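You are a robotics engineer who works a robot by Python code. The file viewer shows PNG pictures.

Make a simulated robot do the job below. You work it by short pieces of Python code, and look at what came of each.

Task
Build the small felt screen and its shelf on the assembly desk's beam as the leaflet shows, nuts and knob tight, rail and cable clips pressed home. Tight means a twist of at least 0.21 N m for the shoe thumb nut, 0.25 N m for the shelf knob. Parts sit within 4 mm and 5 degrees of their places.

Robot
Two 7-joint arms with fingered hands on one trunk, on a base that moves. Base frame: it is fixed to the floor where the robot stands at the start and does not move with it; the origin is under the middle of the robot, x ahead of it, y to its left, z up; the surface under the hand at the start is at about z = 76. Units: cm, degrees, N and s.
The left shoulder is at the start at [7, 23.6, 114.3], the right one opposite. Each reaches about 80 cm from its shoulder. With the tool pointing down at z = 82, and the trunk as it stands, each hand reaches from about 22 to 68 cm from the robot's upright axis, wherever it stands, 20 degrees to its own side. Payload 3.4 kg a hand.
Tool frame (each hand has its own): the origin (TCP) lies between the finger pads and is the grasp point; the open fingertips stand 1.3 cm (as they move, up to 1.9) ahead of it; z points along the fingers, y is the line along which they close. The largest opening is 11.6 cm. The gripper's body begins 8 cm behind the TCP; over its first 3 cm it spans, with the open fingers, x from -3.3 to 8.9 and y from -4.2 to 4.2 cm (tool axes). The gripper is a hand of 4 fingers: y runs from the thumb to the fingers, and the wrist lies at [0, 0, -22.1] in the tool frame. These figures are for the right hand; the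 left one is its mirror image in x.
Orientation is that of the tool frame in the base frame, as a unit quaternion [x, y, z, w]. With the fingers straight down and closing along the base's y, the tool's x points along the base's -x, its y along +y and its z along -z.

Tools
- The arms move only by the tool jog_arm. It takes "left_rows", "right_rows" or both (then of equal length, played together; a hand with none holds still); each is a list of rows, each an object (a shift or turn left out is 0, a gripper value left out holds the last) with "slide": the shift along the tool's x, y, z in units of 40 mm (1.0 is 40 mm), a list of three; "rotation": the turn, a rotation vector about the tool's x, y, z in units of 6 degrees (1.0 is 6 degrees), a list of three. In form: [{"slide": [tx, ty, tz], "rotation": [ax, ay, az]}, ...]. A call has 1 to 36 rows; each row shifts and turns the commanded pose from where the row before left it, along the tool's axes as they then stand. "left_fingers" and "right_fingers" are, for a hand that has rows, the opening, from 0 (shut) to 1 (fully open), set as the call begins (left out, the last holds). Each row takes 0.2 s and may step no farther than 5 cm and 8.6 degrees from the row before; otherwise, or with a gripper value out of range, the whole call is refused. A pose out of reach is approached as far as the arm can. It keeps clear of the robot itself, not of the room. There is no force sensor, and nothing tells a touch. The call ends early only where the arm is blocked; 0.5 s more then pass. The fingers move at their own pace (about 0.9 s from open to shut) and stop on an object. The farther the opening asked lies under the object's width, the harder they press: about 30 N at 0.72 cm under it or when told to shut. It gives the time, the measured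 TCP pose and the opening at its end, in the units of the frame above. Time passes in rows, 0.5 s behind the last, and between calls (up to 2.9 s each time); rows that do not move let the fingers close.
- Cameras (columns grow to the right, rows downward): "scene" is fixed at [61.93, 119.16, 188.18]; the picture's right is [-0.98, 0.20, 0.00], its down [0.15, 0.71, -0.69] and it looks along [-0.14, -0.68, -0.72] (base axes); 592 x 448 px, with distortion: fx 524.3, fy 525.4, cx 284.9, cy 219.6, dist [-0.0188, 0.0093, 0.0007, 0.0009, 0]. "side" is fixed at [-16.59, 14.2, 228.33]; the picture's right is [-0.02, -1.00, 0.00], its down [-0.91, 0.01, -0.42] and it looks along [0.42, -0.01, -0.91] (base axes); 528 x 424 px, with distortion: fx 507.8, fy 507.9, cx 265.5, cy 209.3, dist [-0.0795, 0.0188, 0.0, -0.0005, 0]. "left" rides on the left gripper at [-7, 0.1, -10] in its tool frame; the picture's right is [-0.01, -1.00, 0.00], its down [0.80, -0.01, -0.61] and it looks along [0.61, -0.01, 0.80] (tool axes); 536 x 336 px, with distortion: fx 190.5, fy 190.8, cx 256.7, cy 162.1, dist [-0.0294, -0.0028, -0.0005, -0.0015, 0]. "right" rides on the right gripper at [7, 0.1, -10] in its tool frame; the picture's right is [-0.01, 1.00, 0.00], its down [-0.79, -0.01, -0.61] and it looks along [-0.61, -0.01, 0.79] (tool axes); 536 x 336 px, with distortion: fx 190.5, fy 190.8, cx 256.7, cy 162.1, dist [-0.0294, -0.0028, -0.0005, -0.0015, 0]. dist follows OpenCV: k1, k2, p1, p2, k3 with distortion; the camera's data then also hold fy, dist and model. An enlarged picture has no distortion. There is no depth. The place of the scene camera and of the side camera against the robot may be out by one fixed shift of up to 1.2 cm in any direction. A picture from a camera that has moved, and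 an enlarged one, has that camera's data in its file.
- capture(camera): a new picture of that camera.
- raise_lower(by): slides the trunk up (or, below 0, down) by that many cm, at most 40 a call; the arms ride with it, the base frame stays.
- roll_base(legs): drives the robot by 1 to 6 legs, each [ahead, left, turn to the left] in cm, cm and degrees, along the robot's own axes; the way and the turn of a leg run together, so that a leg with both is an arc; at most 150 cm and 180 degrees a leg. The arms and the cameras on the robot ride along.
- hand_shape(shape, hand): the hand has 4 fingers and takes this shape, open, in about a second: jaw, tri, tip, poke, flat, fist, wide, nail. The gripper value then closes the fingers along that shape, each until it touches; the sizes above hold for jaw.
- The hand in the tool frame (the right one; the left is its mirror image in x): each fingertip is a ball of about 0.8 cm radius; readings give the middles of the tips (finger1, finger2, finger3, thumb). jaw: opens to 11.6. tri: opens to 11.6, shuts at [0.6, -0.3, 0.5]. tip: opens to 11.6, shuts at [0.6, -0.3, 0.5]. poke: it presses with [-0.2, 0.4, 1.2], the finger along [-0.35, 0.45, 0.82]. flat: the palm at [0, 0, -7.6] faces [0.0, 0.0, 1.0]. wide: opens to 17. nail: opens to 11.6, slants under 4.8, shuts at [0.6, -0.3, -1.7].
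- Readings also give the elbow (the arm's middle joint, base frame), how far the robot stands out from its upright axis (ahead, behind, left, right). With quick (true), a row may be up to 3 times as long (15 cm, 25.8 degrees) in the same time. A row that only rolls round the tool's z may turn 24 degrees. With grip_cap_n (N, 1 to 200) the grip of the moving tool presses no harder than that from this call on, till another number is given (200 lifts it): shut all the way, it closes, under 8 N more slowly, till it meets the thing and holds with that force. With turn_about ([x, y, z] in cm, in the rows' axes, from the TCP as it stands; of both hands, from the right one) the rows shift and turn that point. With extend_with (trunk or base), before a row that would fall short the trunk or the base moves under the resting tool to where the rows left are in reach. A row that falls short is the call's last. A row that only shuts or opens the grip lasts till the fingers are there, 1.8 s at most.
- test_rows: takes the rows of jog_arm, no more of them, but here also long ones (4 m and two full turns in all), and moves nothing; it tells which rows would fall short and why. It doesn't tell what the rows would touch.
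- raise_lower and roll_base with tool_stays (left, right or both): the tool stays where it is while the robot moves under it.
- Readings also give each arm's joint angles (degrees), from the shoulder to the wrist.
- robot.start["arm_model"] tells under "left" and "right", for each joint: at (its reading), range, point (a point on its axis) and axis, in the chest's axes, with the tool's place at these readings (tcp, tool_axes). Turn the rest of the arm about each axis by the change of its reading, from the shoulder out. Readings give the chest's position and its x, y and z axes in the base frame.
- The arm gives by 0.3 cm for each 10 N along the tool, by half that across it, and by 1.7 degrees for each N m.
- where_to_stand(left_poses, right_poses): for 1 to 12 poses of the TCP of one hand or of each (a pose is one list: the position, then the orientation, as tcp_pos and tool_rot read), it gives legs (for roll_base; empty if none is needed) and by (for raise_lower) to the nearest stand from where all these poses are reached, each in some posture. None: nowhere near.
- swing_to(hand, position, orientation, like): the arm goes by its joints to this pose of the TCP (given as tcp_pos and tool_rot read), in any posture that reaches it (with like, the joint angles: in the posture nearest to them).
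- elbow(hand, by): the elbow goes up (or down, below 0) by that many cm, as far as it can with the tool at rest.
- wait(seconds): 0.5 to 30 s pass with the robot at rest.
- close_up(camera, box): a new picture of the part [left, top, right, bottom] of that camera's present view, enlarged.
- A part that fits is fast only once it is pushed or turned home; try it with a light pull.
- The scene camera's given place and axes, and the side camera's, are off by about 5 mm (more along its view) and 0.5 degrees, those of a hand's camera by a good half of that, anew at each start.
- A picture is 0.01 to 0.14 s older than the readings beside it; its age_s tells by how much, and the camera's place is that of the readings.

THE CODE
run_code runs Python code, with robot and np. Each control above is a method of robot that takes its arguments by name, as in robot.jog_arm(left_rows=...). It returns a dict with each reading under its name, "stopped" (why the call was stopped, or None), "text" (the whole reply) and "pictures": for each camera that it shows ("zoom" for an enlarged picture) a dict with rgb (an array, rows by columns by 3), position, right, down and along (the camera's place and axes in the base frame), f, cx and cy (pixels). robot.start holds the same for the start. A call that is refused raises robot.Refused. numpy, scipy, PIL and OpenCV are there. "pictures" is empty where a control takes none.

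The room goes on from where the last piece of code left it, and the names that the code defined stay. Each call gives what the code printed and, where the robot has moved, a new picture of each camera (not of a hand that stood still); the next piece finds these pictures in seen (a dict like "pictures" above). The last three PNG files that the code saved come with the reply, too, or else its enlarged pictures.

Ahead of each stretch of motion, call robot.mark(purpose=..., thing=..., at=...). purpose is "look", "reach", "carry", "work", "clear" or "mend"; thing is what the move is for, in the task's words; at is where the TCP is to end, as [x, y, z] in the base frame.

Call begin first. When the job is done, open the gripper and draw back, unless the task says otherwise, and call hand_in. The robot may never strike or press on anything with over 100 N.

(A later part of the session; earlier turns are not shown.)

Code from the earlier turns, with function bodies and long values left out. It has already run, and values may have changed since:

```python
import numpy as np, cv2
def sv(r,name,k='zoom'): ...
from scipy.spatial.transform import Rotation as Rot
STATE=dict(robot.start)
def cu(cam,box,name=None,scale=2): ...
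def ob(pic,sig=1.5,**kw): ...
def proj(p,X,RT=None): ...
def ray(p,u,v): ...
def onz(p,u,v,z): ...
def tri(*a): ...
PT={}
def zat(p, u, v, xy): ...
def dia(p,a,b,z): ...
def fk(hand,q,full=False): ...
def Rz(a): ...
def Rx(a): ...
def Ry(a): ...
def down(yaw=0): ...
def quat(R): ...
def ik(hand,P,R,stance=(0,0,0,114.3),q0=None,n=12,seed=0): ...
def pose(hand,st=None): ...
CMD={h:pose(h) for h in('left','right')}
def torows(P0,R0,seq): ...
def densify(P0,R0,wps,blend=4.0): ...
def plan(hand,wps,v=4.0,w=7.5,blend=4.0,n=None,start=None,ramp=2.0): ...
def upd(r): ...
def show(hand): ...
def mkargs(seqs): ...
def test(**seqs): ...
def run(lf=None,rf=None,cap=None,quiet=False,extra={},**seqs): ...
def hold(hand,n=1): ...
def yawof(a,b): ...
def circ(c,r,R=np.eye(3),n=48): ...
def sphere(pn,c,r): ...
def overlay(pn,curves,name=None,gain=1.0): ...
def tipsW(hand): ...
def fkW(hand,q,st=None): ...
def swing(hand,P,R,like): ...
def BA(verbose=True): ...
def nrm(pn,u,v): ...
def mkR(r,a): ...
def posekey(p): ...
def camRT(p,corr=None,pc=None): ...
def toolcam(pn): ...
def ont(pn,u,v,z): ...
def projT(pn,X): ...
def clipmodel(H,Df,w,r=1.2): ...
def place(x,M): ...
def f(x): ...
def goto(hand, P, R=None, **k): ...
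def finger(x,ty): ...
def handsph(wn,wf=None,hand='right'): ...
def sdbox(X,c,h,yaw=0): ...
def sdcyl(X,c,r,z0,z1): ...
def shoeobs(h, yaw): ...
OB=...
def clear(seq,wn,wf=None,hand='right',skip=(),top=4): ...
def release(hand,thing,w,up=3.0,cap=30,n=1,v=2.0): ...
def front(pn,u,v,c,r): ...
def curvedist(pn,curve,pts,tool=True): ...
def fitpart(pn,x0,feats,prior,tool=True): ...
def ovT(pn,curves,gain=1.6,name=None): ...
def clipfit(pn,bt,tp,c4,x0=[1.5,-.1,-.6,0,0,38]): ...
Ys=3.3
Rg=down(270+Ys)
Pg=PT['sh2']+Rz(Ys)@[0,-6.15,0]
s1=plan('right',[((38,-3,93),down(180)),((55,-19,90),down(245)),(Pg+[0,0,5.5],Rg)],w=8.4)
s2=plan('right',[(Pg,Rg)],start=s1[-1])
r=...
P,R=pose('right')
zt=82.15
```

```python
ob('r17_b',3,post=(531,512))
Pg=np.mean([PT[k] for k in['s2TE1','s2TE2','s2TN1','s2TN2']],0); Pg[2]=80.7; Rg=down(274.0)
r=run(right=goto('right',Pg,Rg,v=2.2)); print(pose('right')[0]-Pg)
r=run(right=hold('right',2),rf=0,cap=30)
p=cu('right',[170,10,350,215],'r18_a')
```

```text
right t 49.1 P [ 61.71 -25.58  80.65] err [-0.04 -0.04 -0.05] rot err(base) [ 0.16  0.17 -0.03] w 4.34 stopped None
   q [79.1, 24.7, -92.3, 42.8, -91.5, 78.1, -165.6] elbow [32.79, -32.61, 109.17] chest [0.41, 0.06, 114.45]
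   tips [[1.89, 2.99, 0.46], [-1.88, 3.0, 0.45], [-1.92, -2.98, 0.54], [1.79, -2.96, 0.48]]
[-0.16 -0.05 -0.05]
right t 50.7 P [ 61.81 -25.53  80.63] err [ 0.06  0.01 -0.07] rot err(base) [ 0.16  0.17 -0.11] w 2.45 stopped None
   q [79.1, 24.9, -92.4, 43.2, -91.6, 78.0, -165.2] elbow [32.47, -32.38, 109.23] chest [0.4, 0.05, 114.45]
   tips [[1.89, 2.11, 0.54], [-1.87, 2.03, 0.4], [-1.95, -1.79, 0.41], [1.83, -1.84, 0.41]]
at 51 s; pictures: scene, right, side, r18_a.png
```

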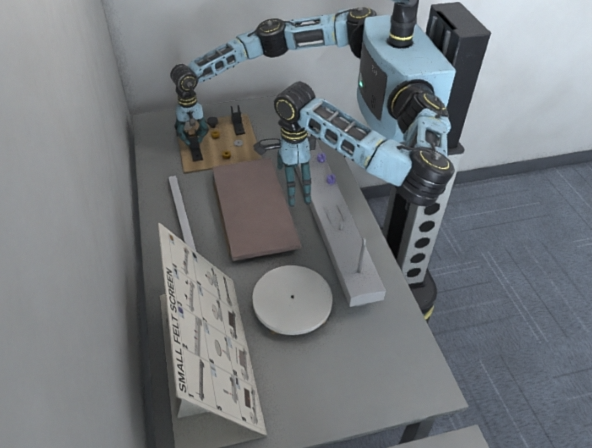

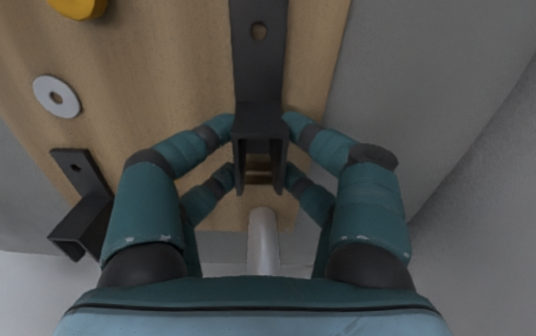

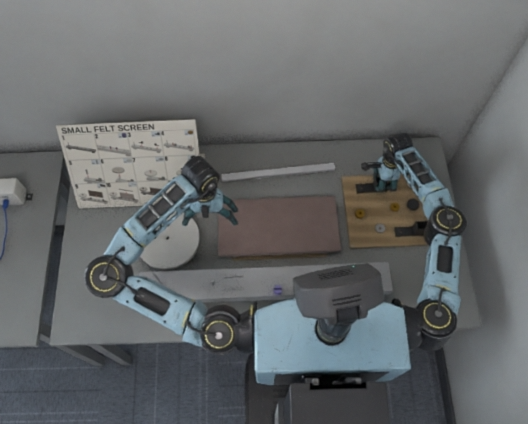

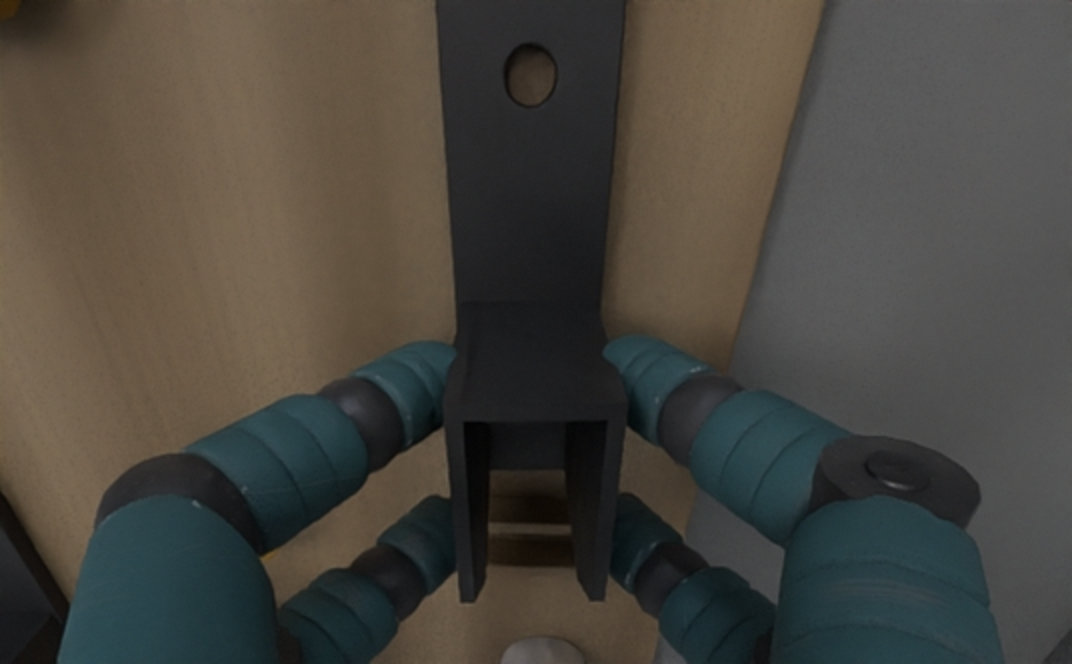

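```python
def trunk(by,**k):
    before={h:pose(h) for h in CMD}
    r=upd(robot.raise_lower(by=float(by),**k))
    for h in CMD:
        if k.get('tool_stays') not in(h,'both'): CMD[h]=(CMD[h][0]+[0,0,by],CMD[h][1])
        show(h)
    return r
Rp=down(91.6); Ph=PT['studR']-Rp@[6.25,.1,0]; Ph[2]=92.2
robot.mark(purpose='carry',thing='shoe',at=[round(Ph[0],1),round(Ph[1],1),88.8])
trunk(9)
s=plan('right',[((54,-21,93.5),down(225)),((38,-14.5,94),down(135)),(Ph,Rp)],w=8.4)
print(len(s)); r=test(right=s+[(Ph-[0,0,3.5],Rp)])
p=cu('right',[170,10,350,215],'r19_a')
```

```text
left t 52.5 P [ 39.89  28.15 112.92] err [-0.11  0.15 -0.08] rot err(base) [-0.    0.11  0.  ] w 11.61 stopped None
   q [115.7, 70.2, -96.4, 117.6, -73.9, 101.7, -41.4] elbow [17.99, 48.17, 128.25] chest [0.43, 0.07, 123.36]
   tips [[-1.88, 6.59, 0.55], [1.87, 6.6, 0.47], [1.92, -6.6, 0.44], [-1.81, -6.57, 0.54]]
right t 52.5 P [ 61.82 -25.6   89.64] err [ 0.07 -0.06 -0.06] rot err(base) [ 0.16  0.17 -0.03] w 2.45 stopped None
   q [79.7, 24.8, -94.1, 43.1, -90.0, 77.4, -165.3] elbow [32.61, -32.68, 118.5] chest [0.43, 0.07, 123.36]
   tips [[1.89, 2.11, 0.54], [-1.87, 2.03, 0.4], [-1.95, -1.79, 0.41], [1.92, -1.83, 0.44]]
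24
every row is in reach
right fingertips at the last pose, as now bent (base frame): [[26.0, -14.3, 88.2], [26.0, -10.5, 88.3], [29.8, -10.4, 88.3], [29.9, -14.2, 88.3]]
at 52 s; pictures: scene, right, left, side, r19_a.png
```

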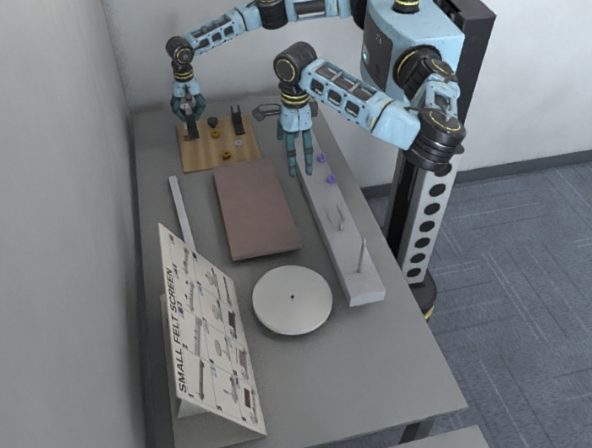

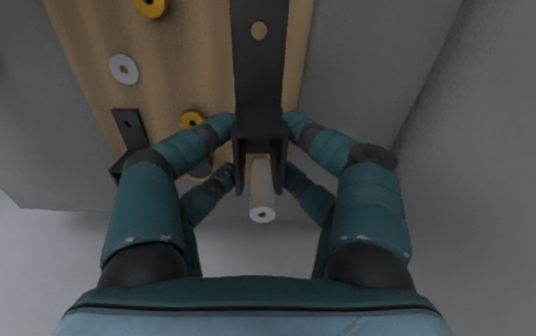

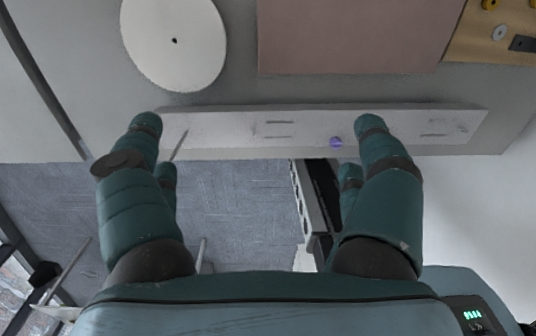

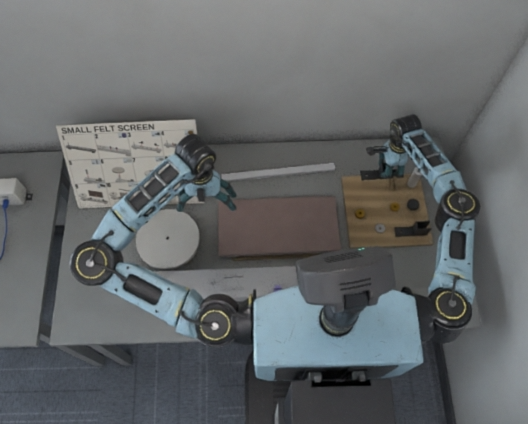

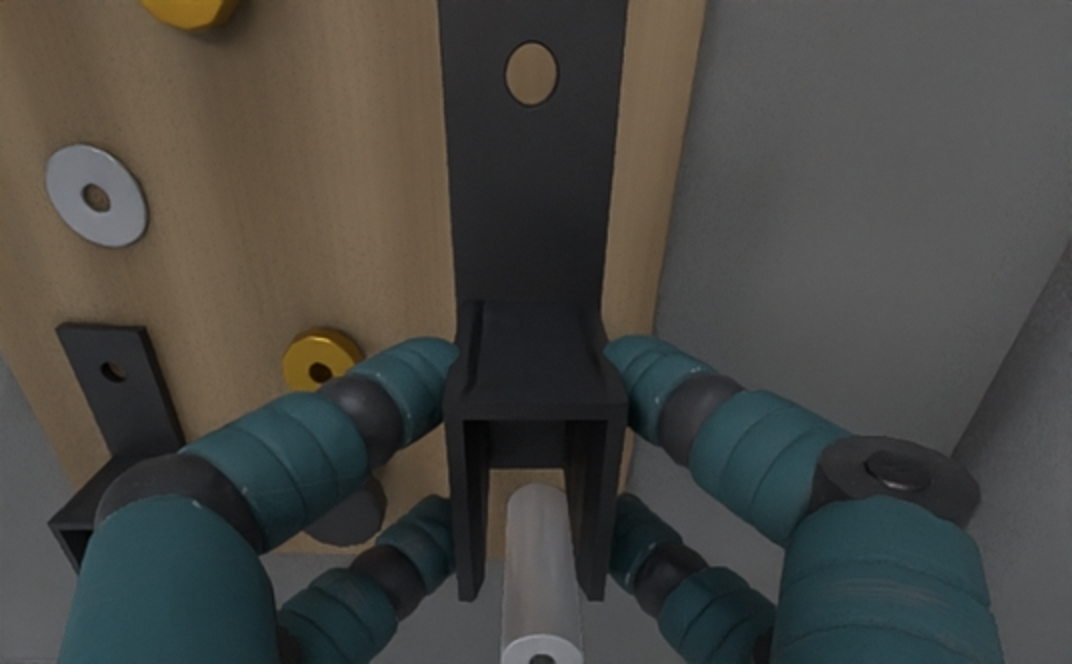

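```python
ob('r19_a',2,washer=(96,197),nut2=(320,372),sh1=(113,371))
h=ont('r19_a',531.5,73.5,3.25); print('hole in tool',h)
Ph=PT['studR']-Rp@[h[0],h[1],0]; Ph[2]=91.9
s=plan('right',[((54,-21,93.5),down(225)),((38,-14.5,94),down(135)),(Ph,Rp)],w=8.4)
r=run(right=s)
p=cu('right',[200,0,320,80],'r20_a')
p=cu('right',[170,10,350,215],'r20_b')
```

```text
hole in tool [6.41 0.14 3.25]
right t 57.9 P [ 27.99 -12.15  91.97] err [-0.09 -0.02  0.07] rot err(base) [0.   0.   0.18] w 2.46 stopped None
   q [73.5, 49.3, -97.0, 139.6, -112.0, 85.8, 90.0] elbow [26.38, -42.53, 117.28] chest [0.2, 0.15, 123.41]
   tips [[1.86, 2.01, 0.48], [-1.87, 2.03, 0.4], [-1.95, -1.79, 0.41], [1.76, -1.85, 0.4]]
at 58 s; pictures: scene, right, side, r20_a.png, r20_b.png
```

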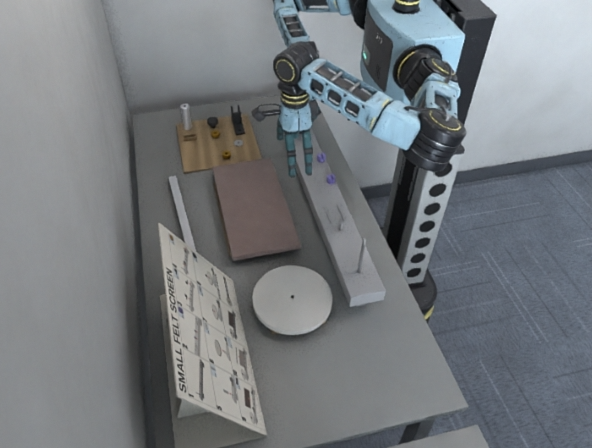

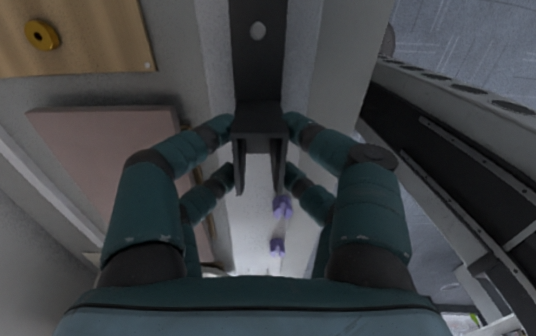

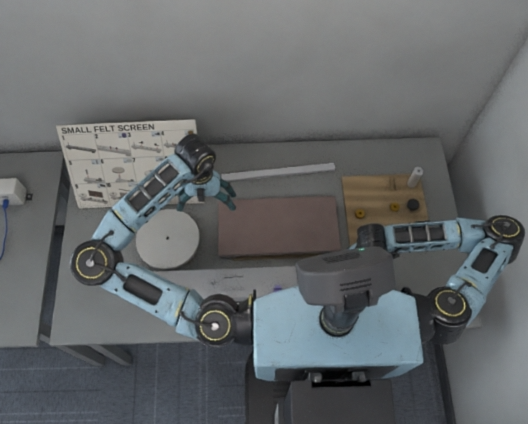

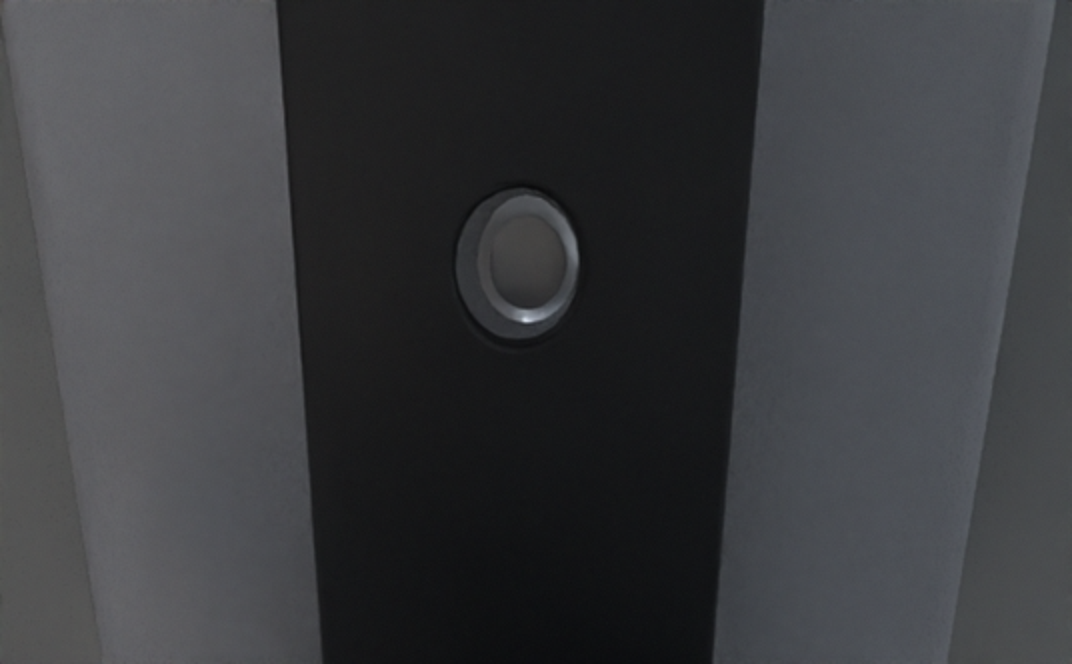

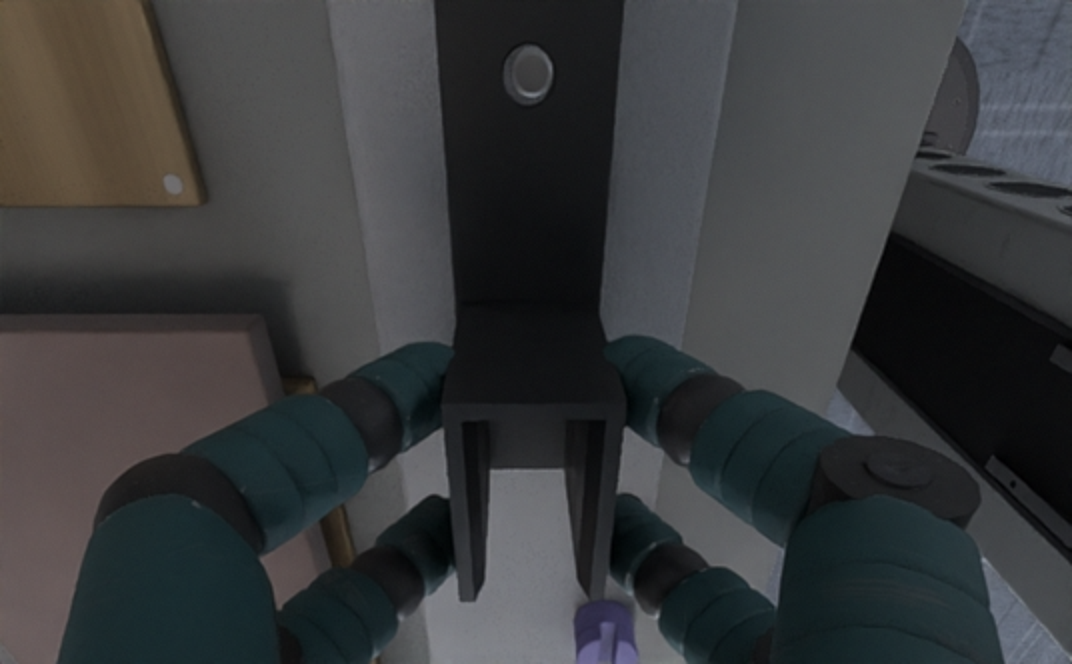

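```python
def shoefit(pn,hole,tn1,tn2,te1,te2,fend,x0=[6.3,.1,3.25,0,0,0]):
    feats=[(np.array([[0,0,0.]]),hole),(np.array([[-3.99,-1.43,-4.68]]),tn1),(np.array([[-3.99,1.43,-4.68]]),tn2),(np.array([[-8.49,-1.43,-4.68]]),te1),(np.array([[-8.49,1.43,-4.68]]),te2),(np.array([[-8.5,-1,0],[-8.5,1,0]]),[fend])]
    return fitpart(pn,x0,feats,[1,1,1,3,3,3])
x=shoefit('r17_a',(522,127),(451,391),(599,389),(466,584),(591,581),(528,494),[6.2,0,8.8,0,0,0])
x=shoefit('r20_b',(528,74),(442,404),(625,404),(459,602),(604,601),(528,468))
P,R=pose('right')
hb=ont('r20_a',518,263,3.65); st=R.T@(onz('r20_a',528.5,261,87.4)-P); print('hole',hb,'stud',st)
e=lambda a,b,z:np.degrees(np.arctan2(*(ont('r20_a',*a,z)-ont('r20_a',*b,z))[[1,0]]))
print('foot edges',e((277,0),(323,660),3.25),e((764,0),(714,660),3.25),'beam edges',e((2,0),(103,660),6.9),e((1054,0),(947,660),6.9))
```

```text
fit [ 6.22  0.01  8.79 -0.12 -0.19 -0.78] sd [0.03 0.04 0.08 0.87 0.39 0.51] res [-0.1  0.2  0.2 -0.1 -0.1 -0.5  0.4  0.2 -0.5  0.8  0.5  0.   0.  -0.  -0.  -0.1 -0.3]
fit [6.41 0.09 3.08 0.93 0.2  0.32] sd [0.03 0.03 0.05 0.72 0.33 0.44] res [ 0.2 -0.  -0.3  0.3  0.1 -0.4  0.7  0.2 -0.7 -0.1 -0.1  0.1 -0.  -0.2  0.3  0.1  0.1]
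hole [6.38 0.09 3.65] stud [6.35 0.18 4.57]
foot edges 0.4109490545582864 0.17442977117327838 beam edges 0.4536236175923528 0.014603081408931476
at 58 s; pictures: none, as the robot has not moved
```

```python
ob('r20_a',2,studR=(528.5,261))
Pc,Rc=CMD['right']; Pn=Pc+R@[-.03,.08,0]
s=plan('right',[(Pn-[0,0,.5],Rc),(np.array([Pn[0],Pn[1],88.55]),Rc)],v=.7,blend=.3)
r=run(right=s)
p=cu('right',[200,0,320,80],'r21_a')
p=cu('right',[170,10,350,215],'r21_b')
```

```text
right t 59.6 P [ 28.02 -12.21  88.85] err [ 0.02 -0.1   0.3 ] rot err(base) [-0.08  0.08  0.18] w 2.46 stopped None
   q [69.9, 48.4, -100.2, 136.7, -117.8, 83.1, 89.4] elbow [25.75, -42.09, 115.98] chest [0.17, 0.15, 123.43]
   tips [[1.91, 2.01, 0.33], [-1.87, 2.03, 0.4], [-1.95, -1.79, 0.41], [1.93, -1.78, 0.28]]
at 60 s; pictures: scene, right, side, r21_a.png, r21_b.png
```

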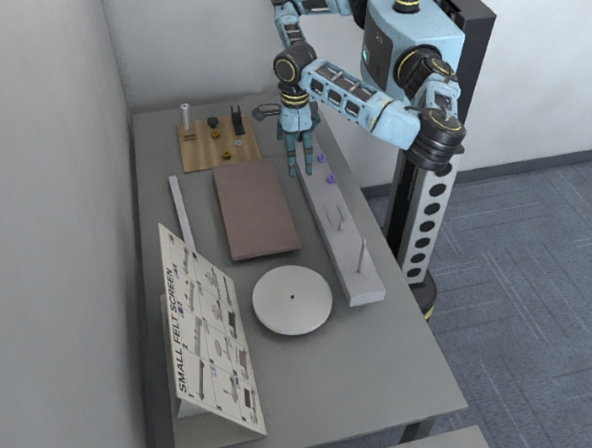

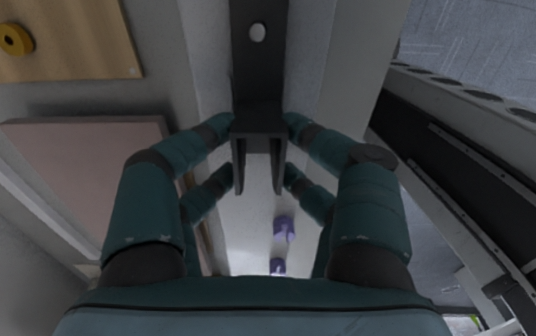

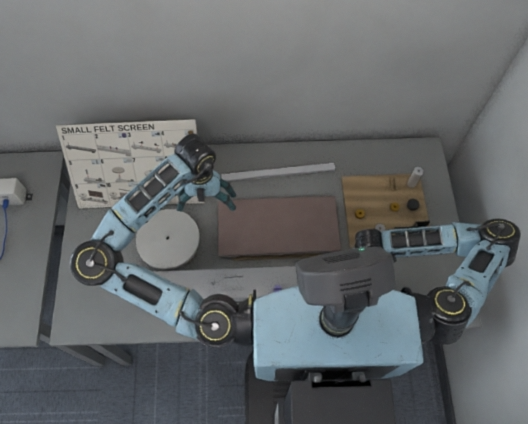

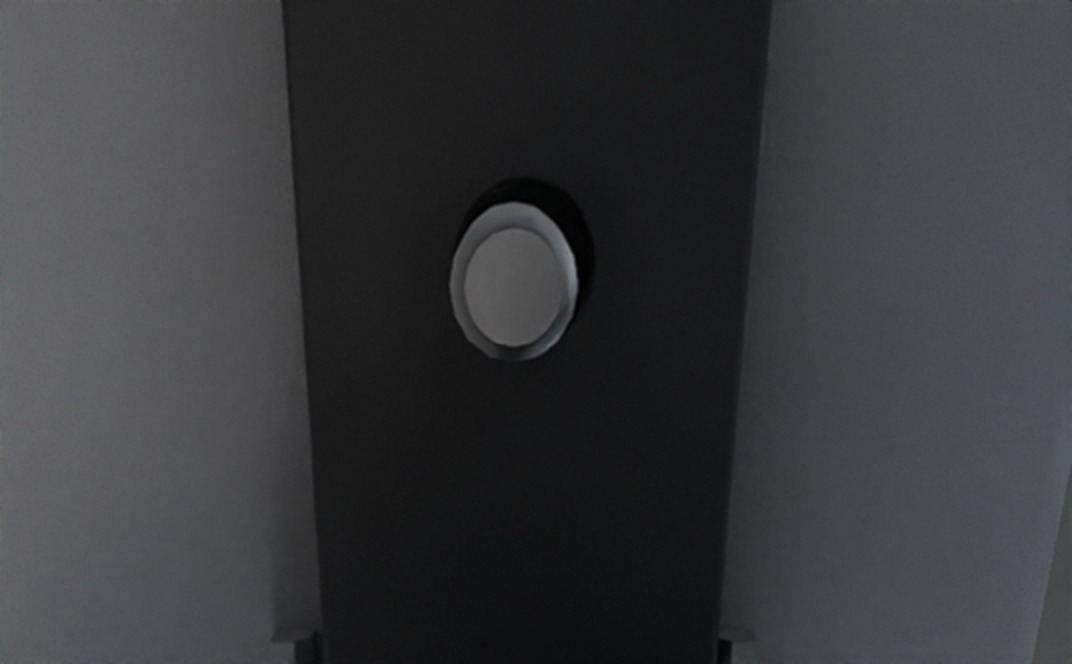

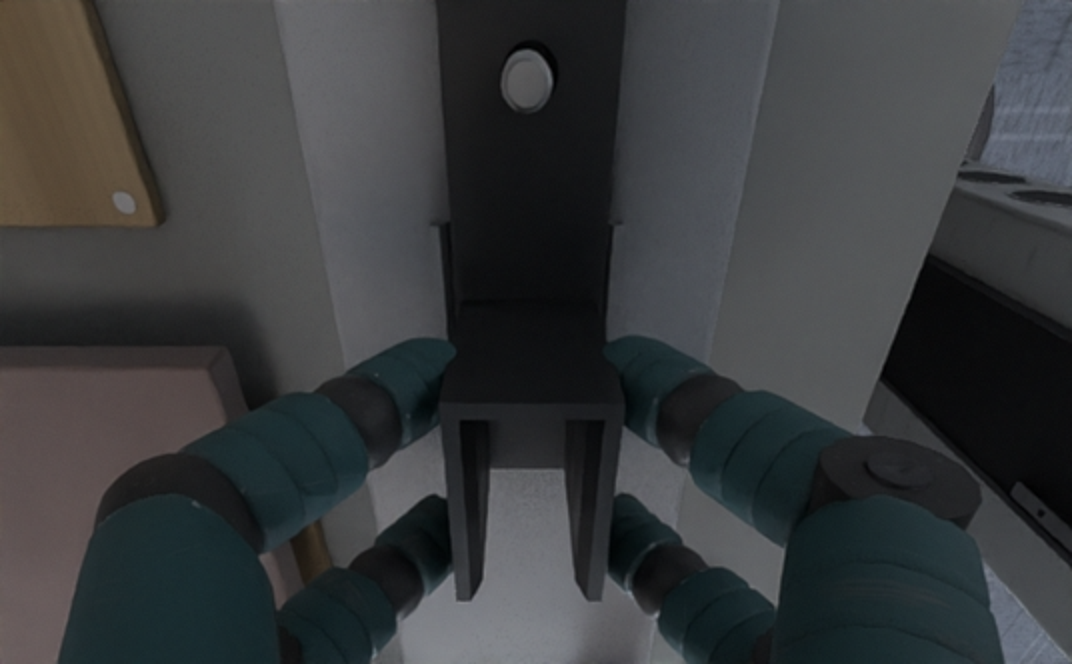

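```python
ob('r21_a',2,studR=(514,286)); ob('r21_b',2,sB=(124,202)); ob('r20_b',2,sB=(173,184))
BA(['studR','sh1','studL','post'])
release('right','shoe',4.4,up=4.6,n=1)
OB['sh2']=shoeobs(np.array([PT['studR'][0],PT['studR'][1],85.6]),181.6)
Ys=0.6; Rg=down(270+Ys); Pg=PT['sh1']+Rz(Ys)@[0,-6.24,0]; Pg[2]=80.7
s1=plan('right',[((38,-20,93.5),down(165)),((45,-34,90),down(245)),(Pg+[0,0,5.5],Rg)],w=8.4)
print(len(s1),clear(s1,4.4))
s2=plan('right',[(Pg,Rg)],start=s1[-1]); print(clear(s2,4.4))
r=test(right=s1+s2)
if 'every row' in r['text']:
    robot.mark(purpose='reach',thing='shoe',at=Pg.round(1).tolist())
    r=run(right=s1)
    p=cu('right',[160,0,360,170],'r22_a')
```

```text
scene [-0.   -0.28  0.17 -0.14  0.45  0.01] sd [0.3  0.34 0.24 0.12 0.11 0.09]
side [ 0.13  0.16  0.52  0.04 -0.05 -0.04] sd [0.48 0.43 0.22 0.15 0.17 0.08]
left [-0.18 -0.   -0.04  0.06  0.08  0.13] sd [0.11 0.12 0.1  0.15 0.13 0.11]
right [-0.06 -0.06  0.13 -0.09 -0.04 -0.19] sd [0.03 0.04 0.05 0.1  0.09 0.09]
post [ 63.14 -36.5   85.82] sd [0.04 0.06 0.07]
sh1 [ 45.56 -30.35  77.43] sd [0.04 0.05 0.08]
studL [26.76 28.62 87.31] sd [0.1  0.11 0.16]
studR [ 28.11 -18.54  87.41] sd [0.03 0.03 0.07]
rms 1.2539602491706892 [('c0_tray', 's2TN2', array([2.1, 5.3])), ('s1_tray', 'clip1', array([2.5, 3.9])), ('r1_f', 'fix', array([4.2, 1.7])), ('r1_f', 'fix', array([10.6, -5.6]))]
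largest pose corr [0.09 0.06 0.03 0.08 0.08 0.08]
right t 61.8 P [ 27.99 -12.14  93.05] err [-0.01 -0.03 -0.1 ] rot err(base) [ 0.   -0.16  0.18] w 4.49 stopped None
   q [73.8, 49.7, -94.8, 140.7, -110.1, 87.4, 90.1] elbow [26.07, -42.43, 117.49] chest [0.19, 0.15, 123.41]
   tips [[1.88, 3.04, 0.59], [-1.93, 3.05, 0.34], [-1.91, -3.03, 0.39], [1.96, -2.96, 0.3]]
24 [('sh2', 1.58), ('sh1', 3.04), ('studR', 4.64), ('knob', 6.35)]
[('sh1', 0.72), ('tray', 2.55), ('knob', 2.86), ('table', 3.3)]
every row is in reach
right fingertips at the last pose, as now bent (base frame): [[48.6, -34.7, 80.1], [48.7, -38.5, 80.2], [42.7, -38.6, 80.2], [42.6, -34.8, 80.2]]
right t 67.1 P [ 45.69 -36.63  86.23] err [ 0.07 -0.04  0.03] rot err(base) [0.08 0.08 0.05] w 4.52 stopped None
   q [74.6, 67.5, -98.1, 94.5, -98.1, 68.2, -151.6] elbow [19.65, -47.83, 119.89] chest [0.23, -0.06, 123.85]
   tips [[1.88, 3.04, 0.59], [-1.93, 3.05, 0.34], [-1.91, -3.03, 0.39], [1.96, -2.96, 0.3]]
at 67 s; pictures: scene, right, side, r22_a.png
```

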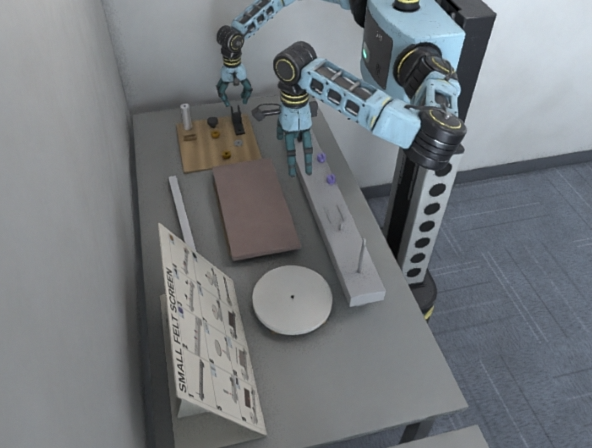

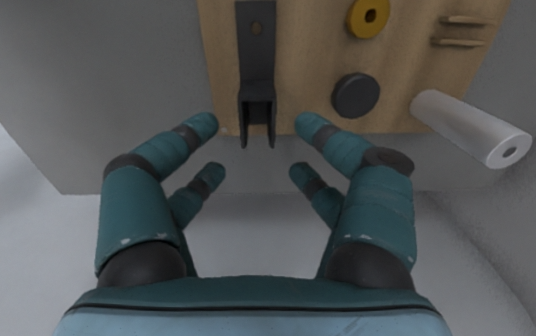

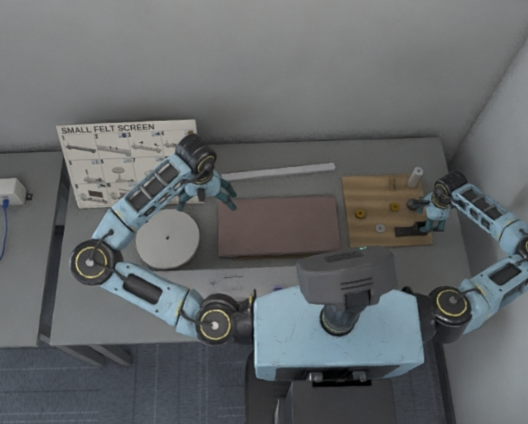

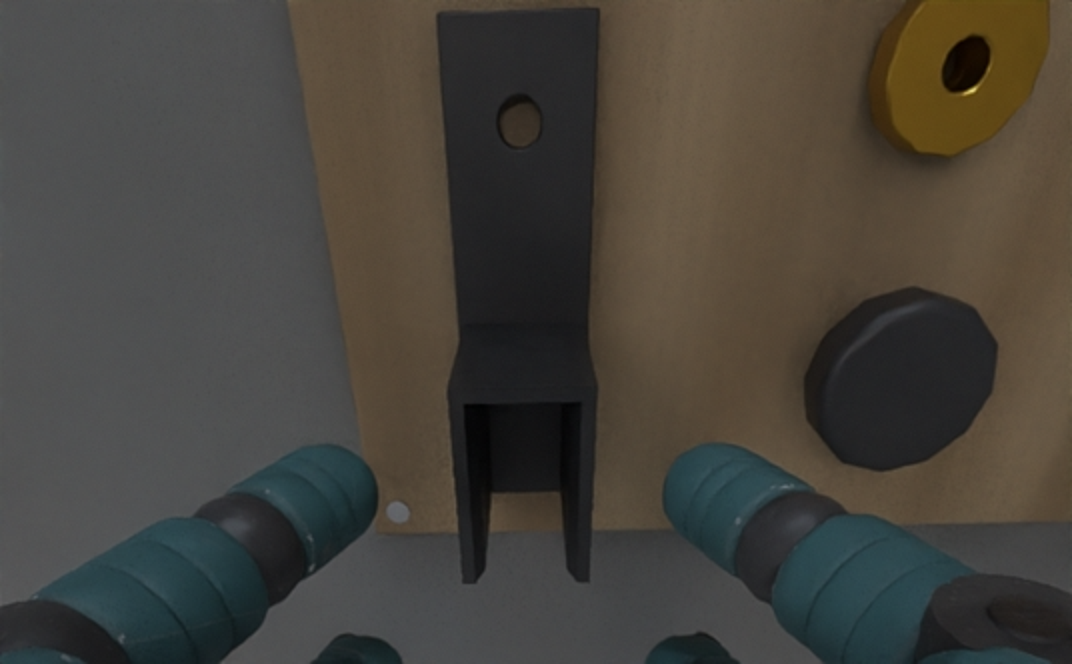

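```python
ob('r22_a',1.5,sh1=(520,121),nut2=(967,65),sA=(398,512))
x=shoefit('r22_a',(520,121),(447,389),(597,387),(462,583),(590,582),(526,491),[6.2,0,8.8,0,0,0])
P,R=pose('right'); hw=P+R@x[:3]; ax=R@Rot.from_rotvec(np.radians(x[3:])).as_matrix(); Ys=yawof([0,0,0],ax[:,0]); print(hw,Ys,PT['sh1'])
Ys=0.7*Ys+0.3*.5
Rg=down(270+Ys); Pg=hw-Rg@[6.2,0,0]; Pg[2]=80.7
r=run(right=plan('right',[(Pg,Rg)],v=2.2)); print(pose('right')[0]-Pg)
r=run(right=hold('right',2),rf=0,cap=30)
p=cu('right',[170,10,350,215],'r23_a')
```

```text
fit [ 6.33 -0.04  8.63 -0.38  0.28 -0.77] sd [0.03 0.04 0.08 0.86 0.39 0.5 ] res [ 0.  -0.1  0.3 -0.1 -0.2 -0.3  0.9  0.4 -1.   0.2  0.   0.1 -0.  -0.2 -0.1  0.1 -0.3]
[ 45.57 -30.28  77.61] 1.414584908314072 [ 45.56 -30.35  77.43]
right t 68.6 P [ 45.71 -36.55  80.62] err [ 0.02 -0.07 -0.08] rot err(base) [ 0.    0.   -0.01] w 4.52 stopped None
   q [68.7, 62.5, -99.7, 87.4, -99.6, 61.1, -152.9] elbow [21.1, -46.64, 117.83] chest [0.25, -0.05, 123.85]
   tips [[1.88, 3.04, 0.59], [-1.93, 3.05, 0.34], [-1.91, -3.03, 0.39], [1.96, -2.96, 0.3]]
[ 0.02 -0.07 -0.08]
right t 70.3 P [ 45.7  -36.58  80.59] err [ 0.01 -0.1  -0.11] rot err(base) [ 0.    0.   -0.01] w 2.62 stopped None
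   q [68.7, 62.5, -99.7, 87.4, -99.7, 61.1, -152.9] elbow [21.1, -46.64, 117.83] chest [0.25, -0.06, 123.85]
   tips [[1.89, 2.02, 0.39], [-1.84, 1.97, 0.36], [-1.88, -1.84, 0.39], [1.94, -1.85, 0.29]]
at 70 s; pictures: scene, right, side, r23_a.png
```

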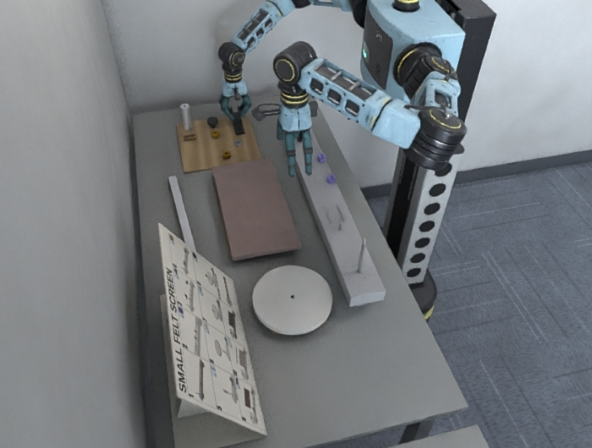

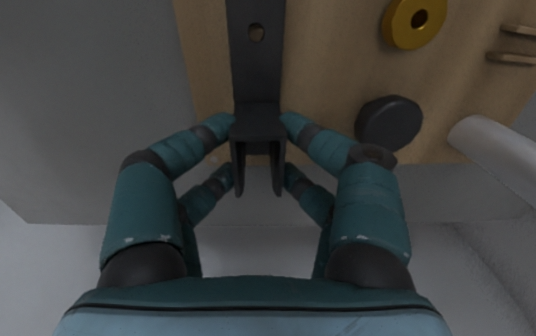

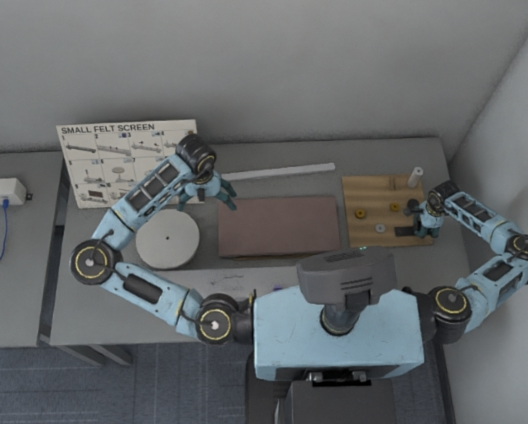

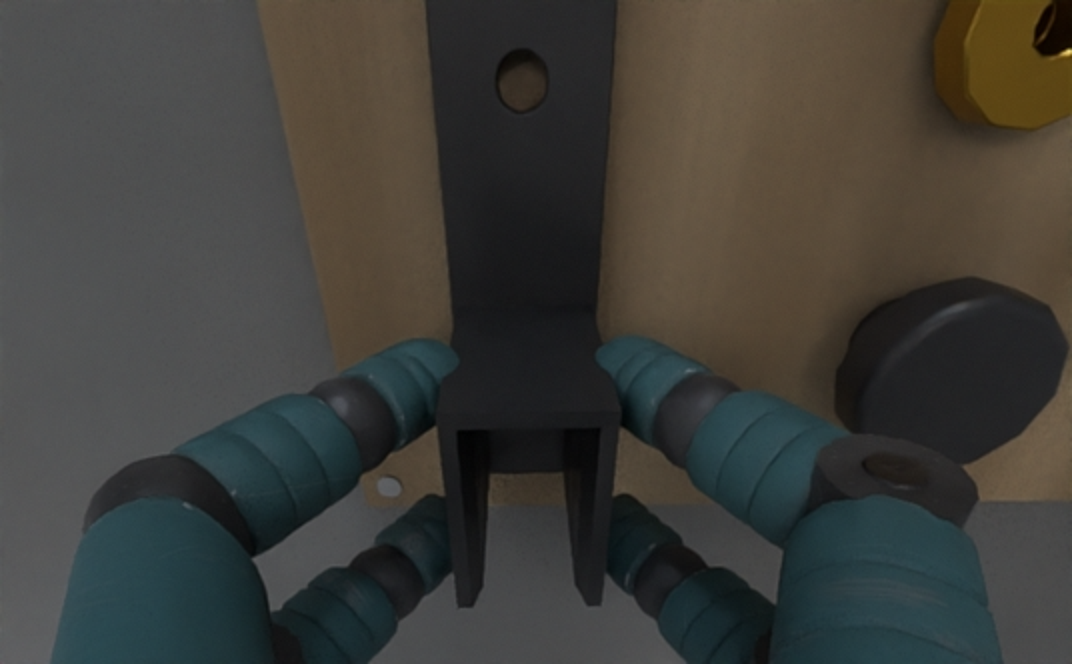

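```python
h=ont('r23_a',522,80,3.15); print(h)
Rp=down(271.6); Ph=PT['studL']-Rp@[h[0],h[1],0]; Ph[2]=92.6; Pa=Ph-[0,14,0]
s=plan('right',[(CMD['right'][0]+[0,0,9],CMD['right'][1]),((39,-14,94.5),Rp),((31,2,94),Rp),(Pa,Rp)],blend=6)
r=test(right=s)
def roll(legs,**k):
    before={h:pose(h) for h in CMD}; b0=np.array(STATE['robot x, y, heading'])
    r=upd(robot.roll_base(legs=legs,**k)); b1=np.array(STATE['robot x, y, heading']); print('base',b0,'->',b1,r['stopped'])
    for h in CMD:
        if k.get('tool_stays') not in(h,'both'):
            D=Rz(b1[2]-b0[2]); CMD[h]=(D@(CMD[h][0]-[b0[0],b0[1],0])+[b1[0],b1[1],0],D@CMD[h][1])
        show(h)
    return r
if 'every row' in r['text']:
    robot.mark(purpose='carry',thing='shoe',at=[round(Ph[0],1),round(Ph[1],1),88.8])
    r=run(right=s)
    p=cu('right',[170,0,350,130],'r24_a')
    r=roll([[0,14,0]])
    p=cu('right',[200,0,320,80],'r25_a')
    p=cu('right',[170,10,350,215],'r25_b')
```

```text
[ 6.32 -0.03  3.15]
every row is in reach
right fingertips at the last pose, as now bent (base frame): [[28.9, 10.2, 92.1], [29.0, 6.4, 92.1], [25.1, 6.3, 92.1], [25.0, 10.1, 92.2]]
right t 74.2 P [26.97  8.14 92.52] err [ 0.   -0.17 -0.08] rot err(base) [-0.41  0.24 -0.14] w 2.62 stopped None
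   q [76.1, 1.6, -96.6, 108.6, -105.3, 88.1, -73.5] elbow [33.43, -21.49, 116.57] chest [0.3, 0.2, 123.44]
   tips [[1.89, 2.02, 0.39], [-1.84, 1.97, 0.36], [-1.91, -1.75, 0.48], [1.79, -1.82, 0.25]]
base [ 0.06 -0.18 -0.2 ] -> [ 0.37 14.31 -0.  ] None
left t 76.1 P [ 39.99  42.49 112.86] err [-0.22 -0.14 -0.14] rot err(base) [-0.23  0.11 -0.2 ] w 11.61 stopped None
   q [115.6, 70.1, -96.4, 117.5, -74.1, 101.6, -41.5] elbow [18.12, 62.39, 128.07] chest [0.21, 14.5, 123.47]
   tips [[-1.88, 6.59, 0.55], [1.87, 6.6, 0.47], [1.92, -6.6, 0.44], [-1.81, -6.57, 0.54]]
right t 76.1 P [26.97 22.43 92.48] err [-0.28 -0.46 -0.12] rot err(base) [-0.33  0.32 -0.18] w 2.61 stopped None
   q [76.1, 1.4, -96.6, 108.5, -105.3, 88.0, -73.5] elbow [33.47, -7.41, 116.43] chest [0.21, 14.5, 123.47]
   tips [[1.89, 2.02, 0.39], [-1.84, 1.97, 0.36], [-1.91, -1.75, 0.48], [1.94, -1.89, 0.32]]
at 76 s; pictures: scene, right, left, side, r24_a.png, r25_a.png, r25_b.png
```

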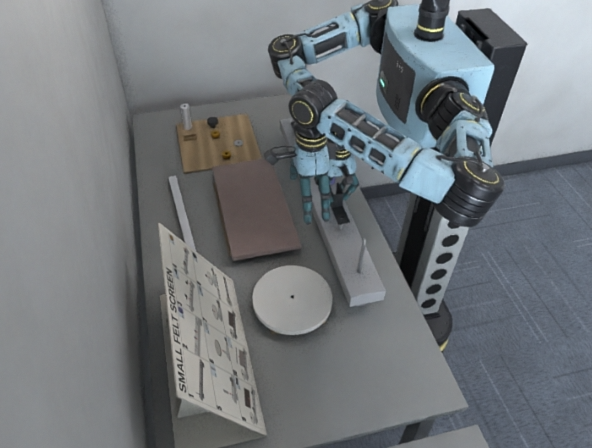

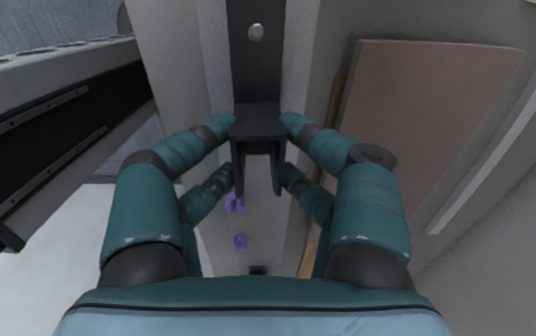

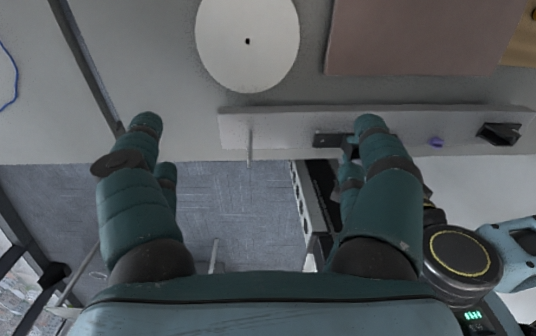

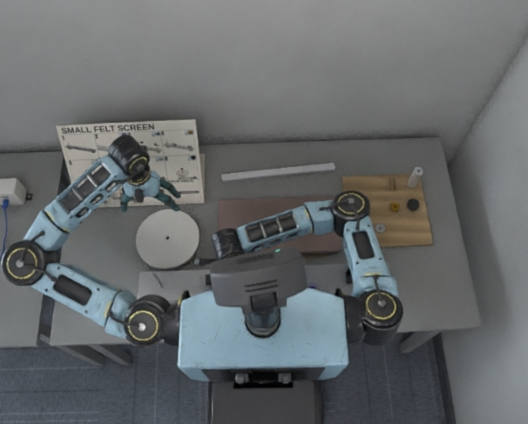

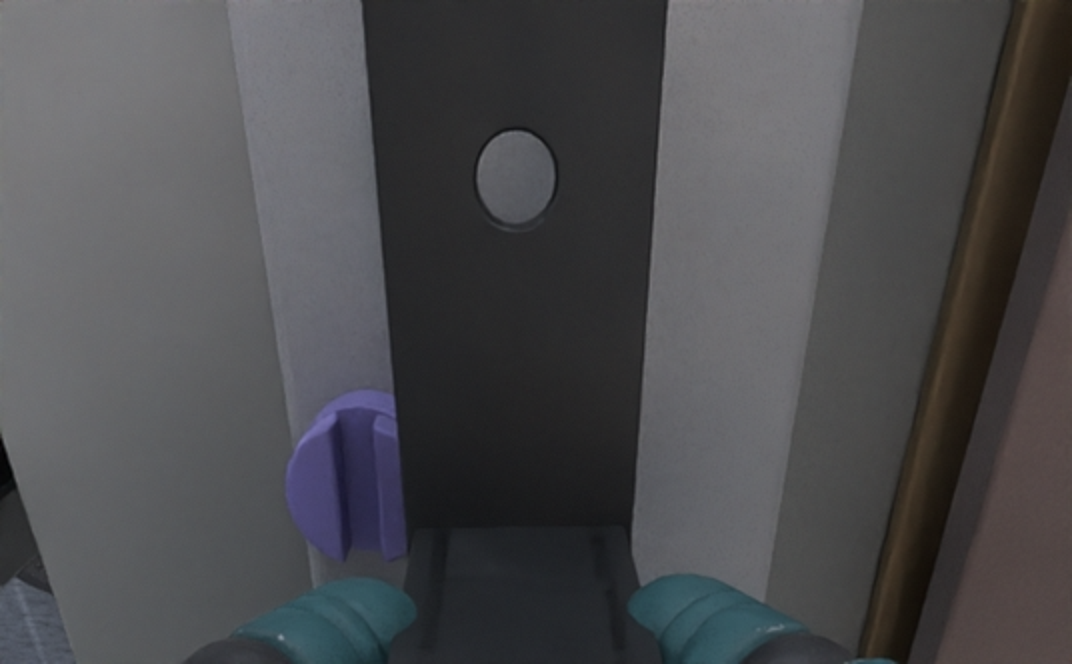

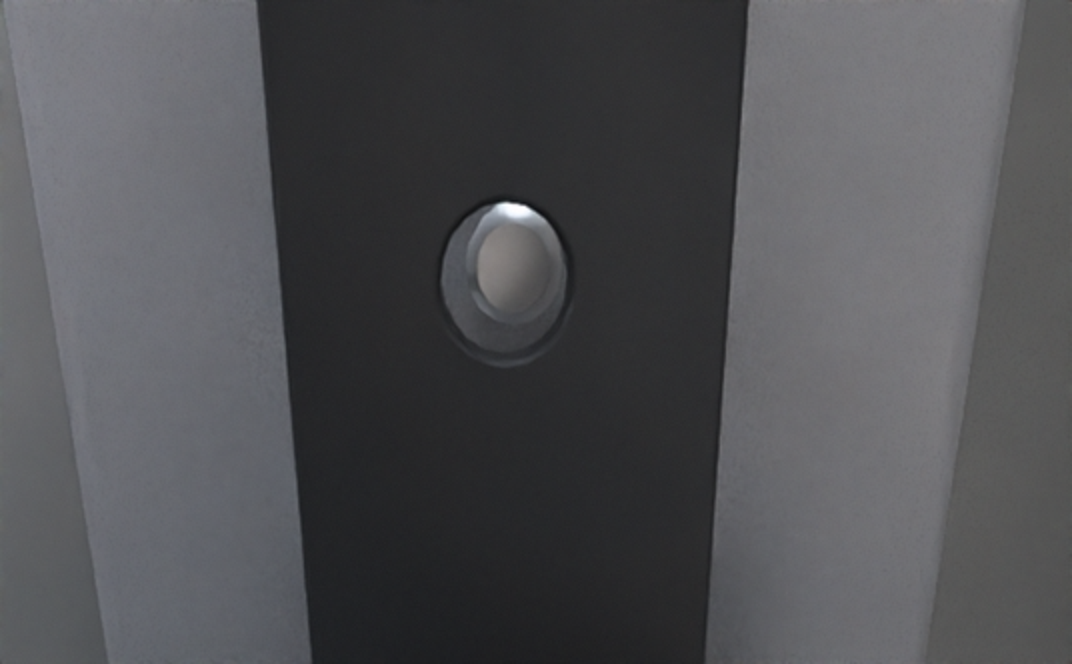

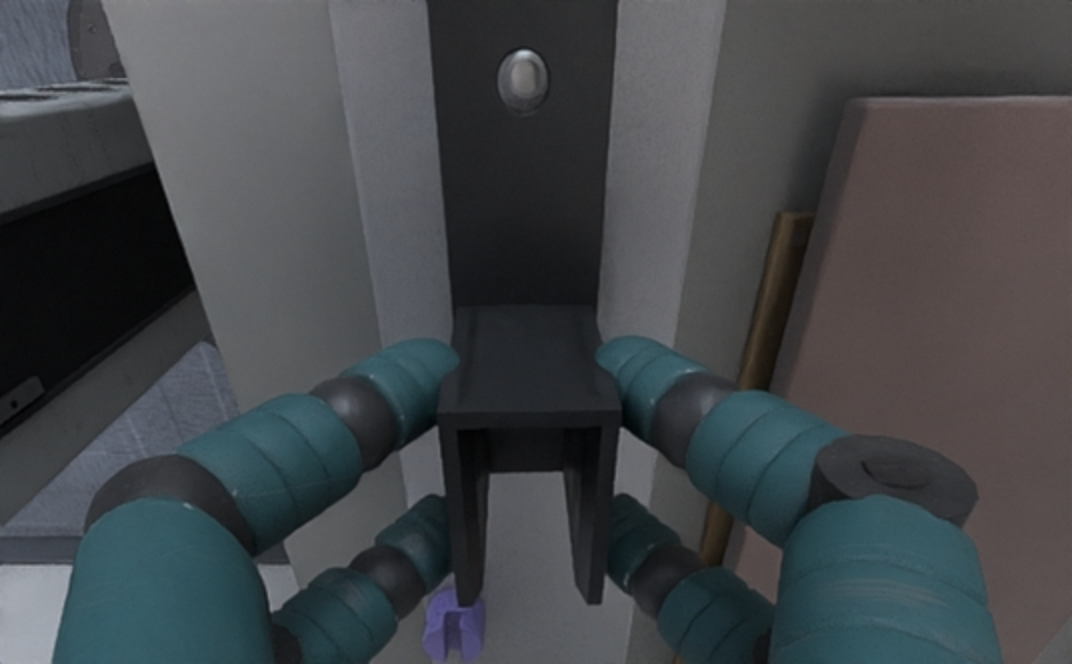

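```python
CMD['right']=(pose('right')[0]+[0,.17,.08],down(271.6)); CMD['left']=(pose('left')[0]+[.1,-.1,.08],down(0))
x=shoefit('r25_b',(523,81),(438,413),(621,412),(457,606),(602,604),(527,472))
P,R=pose('right')
hb=ont('r25_a',505,277,3.65); sw=onz('r25_a',513,268,87.4); st=R.T@(sw-P); print('hole',hb,'stud',st,sw,PT['studL'])
e=lambda a,b,z:np.degrees(np.arctan2(*(ont('r25_a',*a,z)-ont('r25_a',*b,z))[[1,0]]))
print('foot edges',e((258,0),(311,660),3.25),e((749,0),(706,660),3.25),'beam edges',e((7,0),(107,660),7.4),e((1024,0),(927,660),7.4))
dW=sw-(P+R@hb); dW[2]=0; print('world offset',dW)
Pc,Rc=CMD['right']; Pn=Pc+dW
s=plan('right',[(Pn-[0,0,.6],Rc),(np.array([Pn[0],Pn[1],89.9]),Rc),(np.array([Pn[0],Pn[1],88.65]),Rc)],v=.8,blend=.3)
r=run(right=s)
p=cu('right',[200,0,320,80],'r26_a')
p=cu('right',[170,10,350,215],'r26_b')
```

```text
fit [ 6.3  -0.01  3.04  1.    0.53  0.02] sd [0.03 0.03 0.05 0.72 0.33 0.45] res [ 0.2  0.1 -0.   0.1 -0.1 -0.6  0.9  0.6 -1.   0.5  0.5  0.  -0.1 -0.2  0.3  0.2  0. ]
hole [ 6.29 -0.01  3.65] stud [6.28 0.05 5.04] [26.81 28.68 87.4 ] [26.76 28.62 87.31]
foot edges 0.03134193511187474 -0.29616980991342845 beam edges 0.43781101329430483 -0.4527402477240233
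world offset [ 0.05 -0.02  0.  ]
right t 78.0 P [26.96 22.32 88.7 ] err [-0.06 -0.26  0.05] rot err(base) [-0.08  0.24  0.02] w 2.62 stopped None
   q [73.2, 1.2, -101.1, 105.8, -109.3, 84.0, -74.4] elbow [33.23, -7.44, 114.88] chest [0.33, 14.28, 123.5]
   tips [[1.91, 1.85, 0.37], [-1.84, 1.97, 0.36], [-1.84, -1.92, 0.42], [1.94, -1.89, 0.32]]
at 78 s; pictures: scene, right, side, r26_a.png, r26_b.png
```

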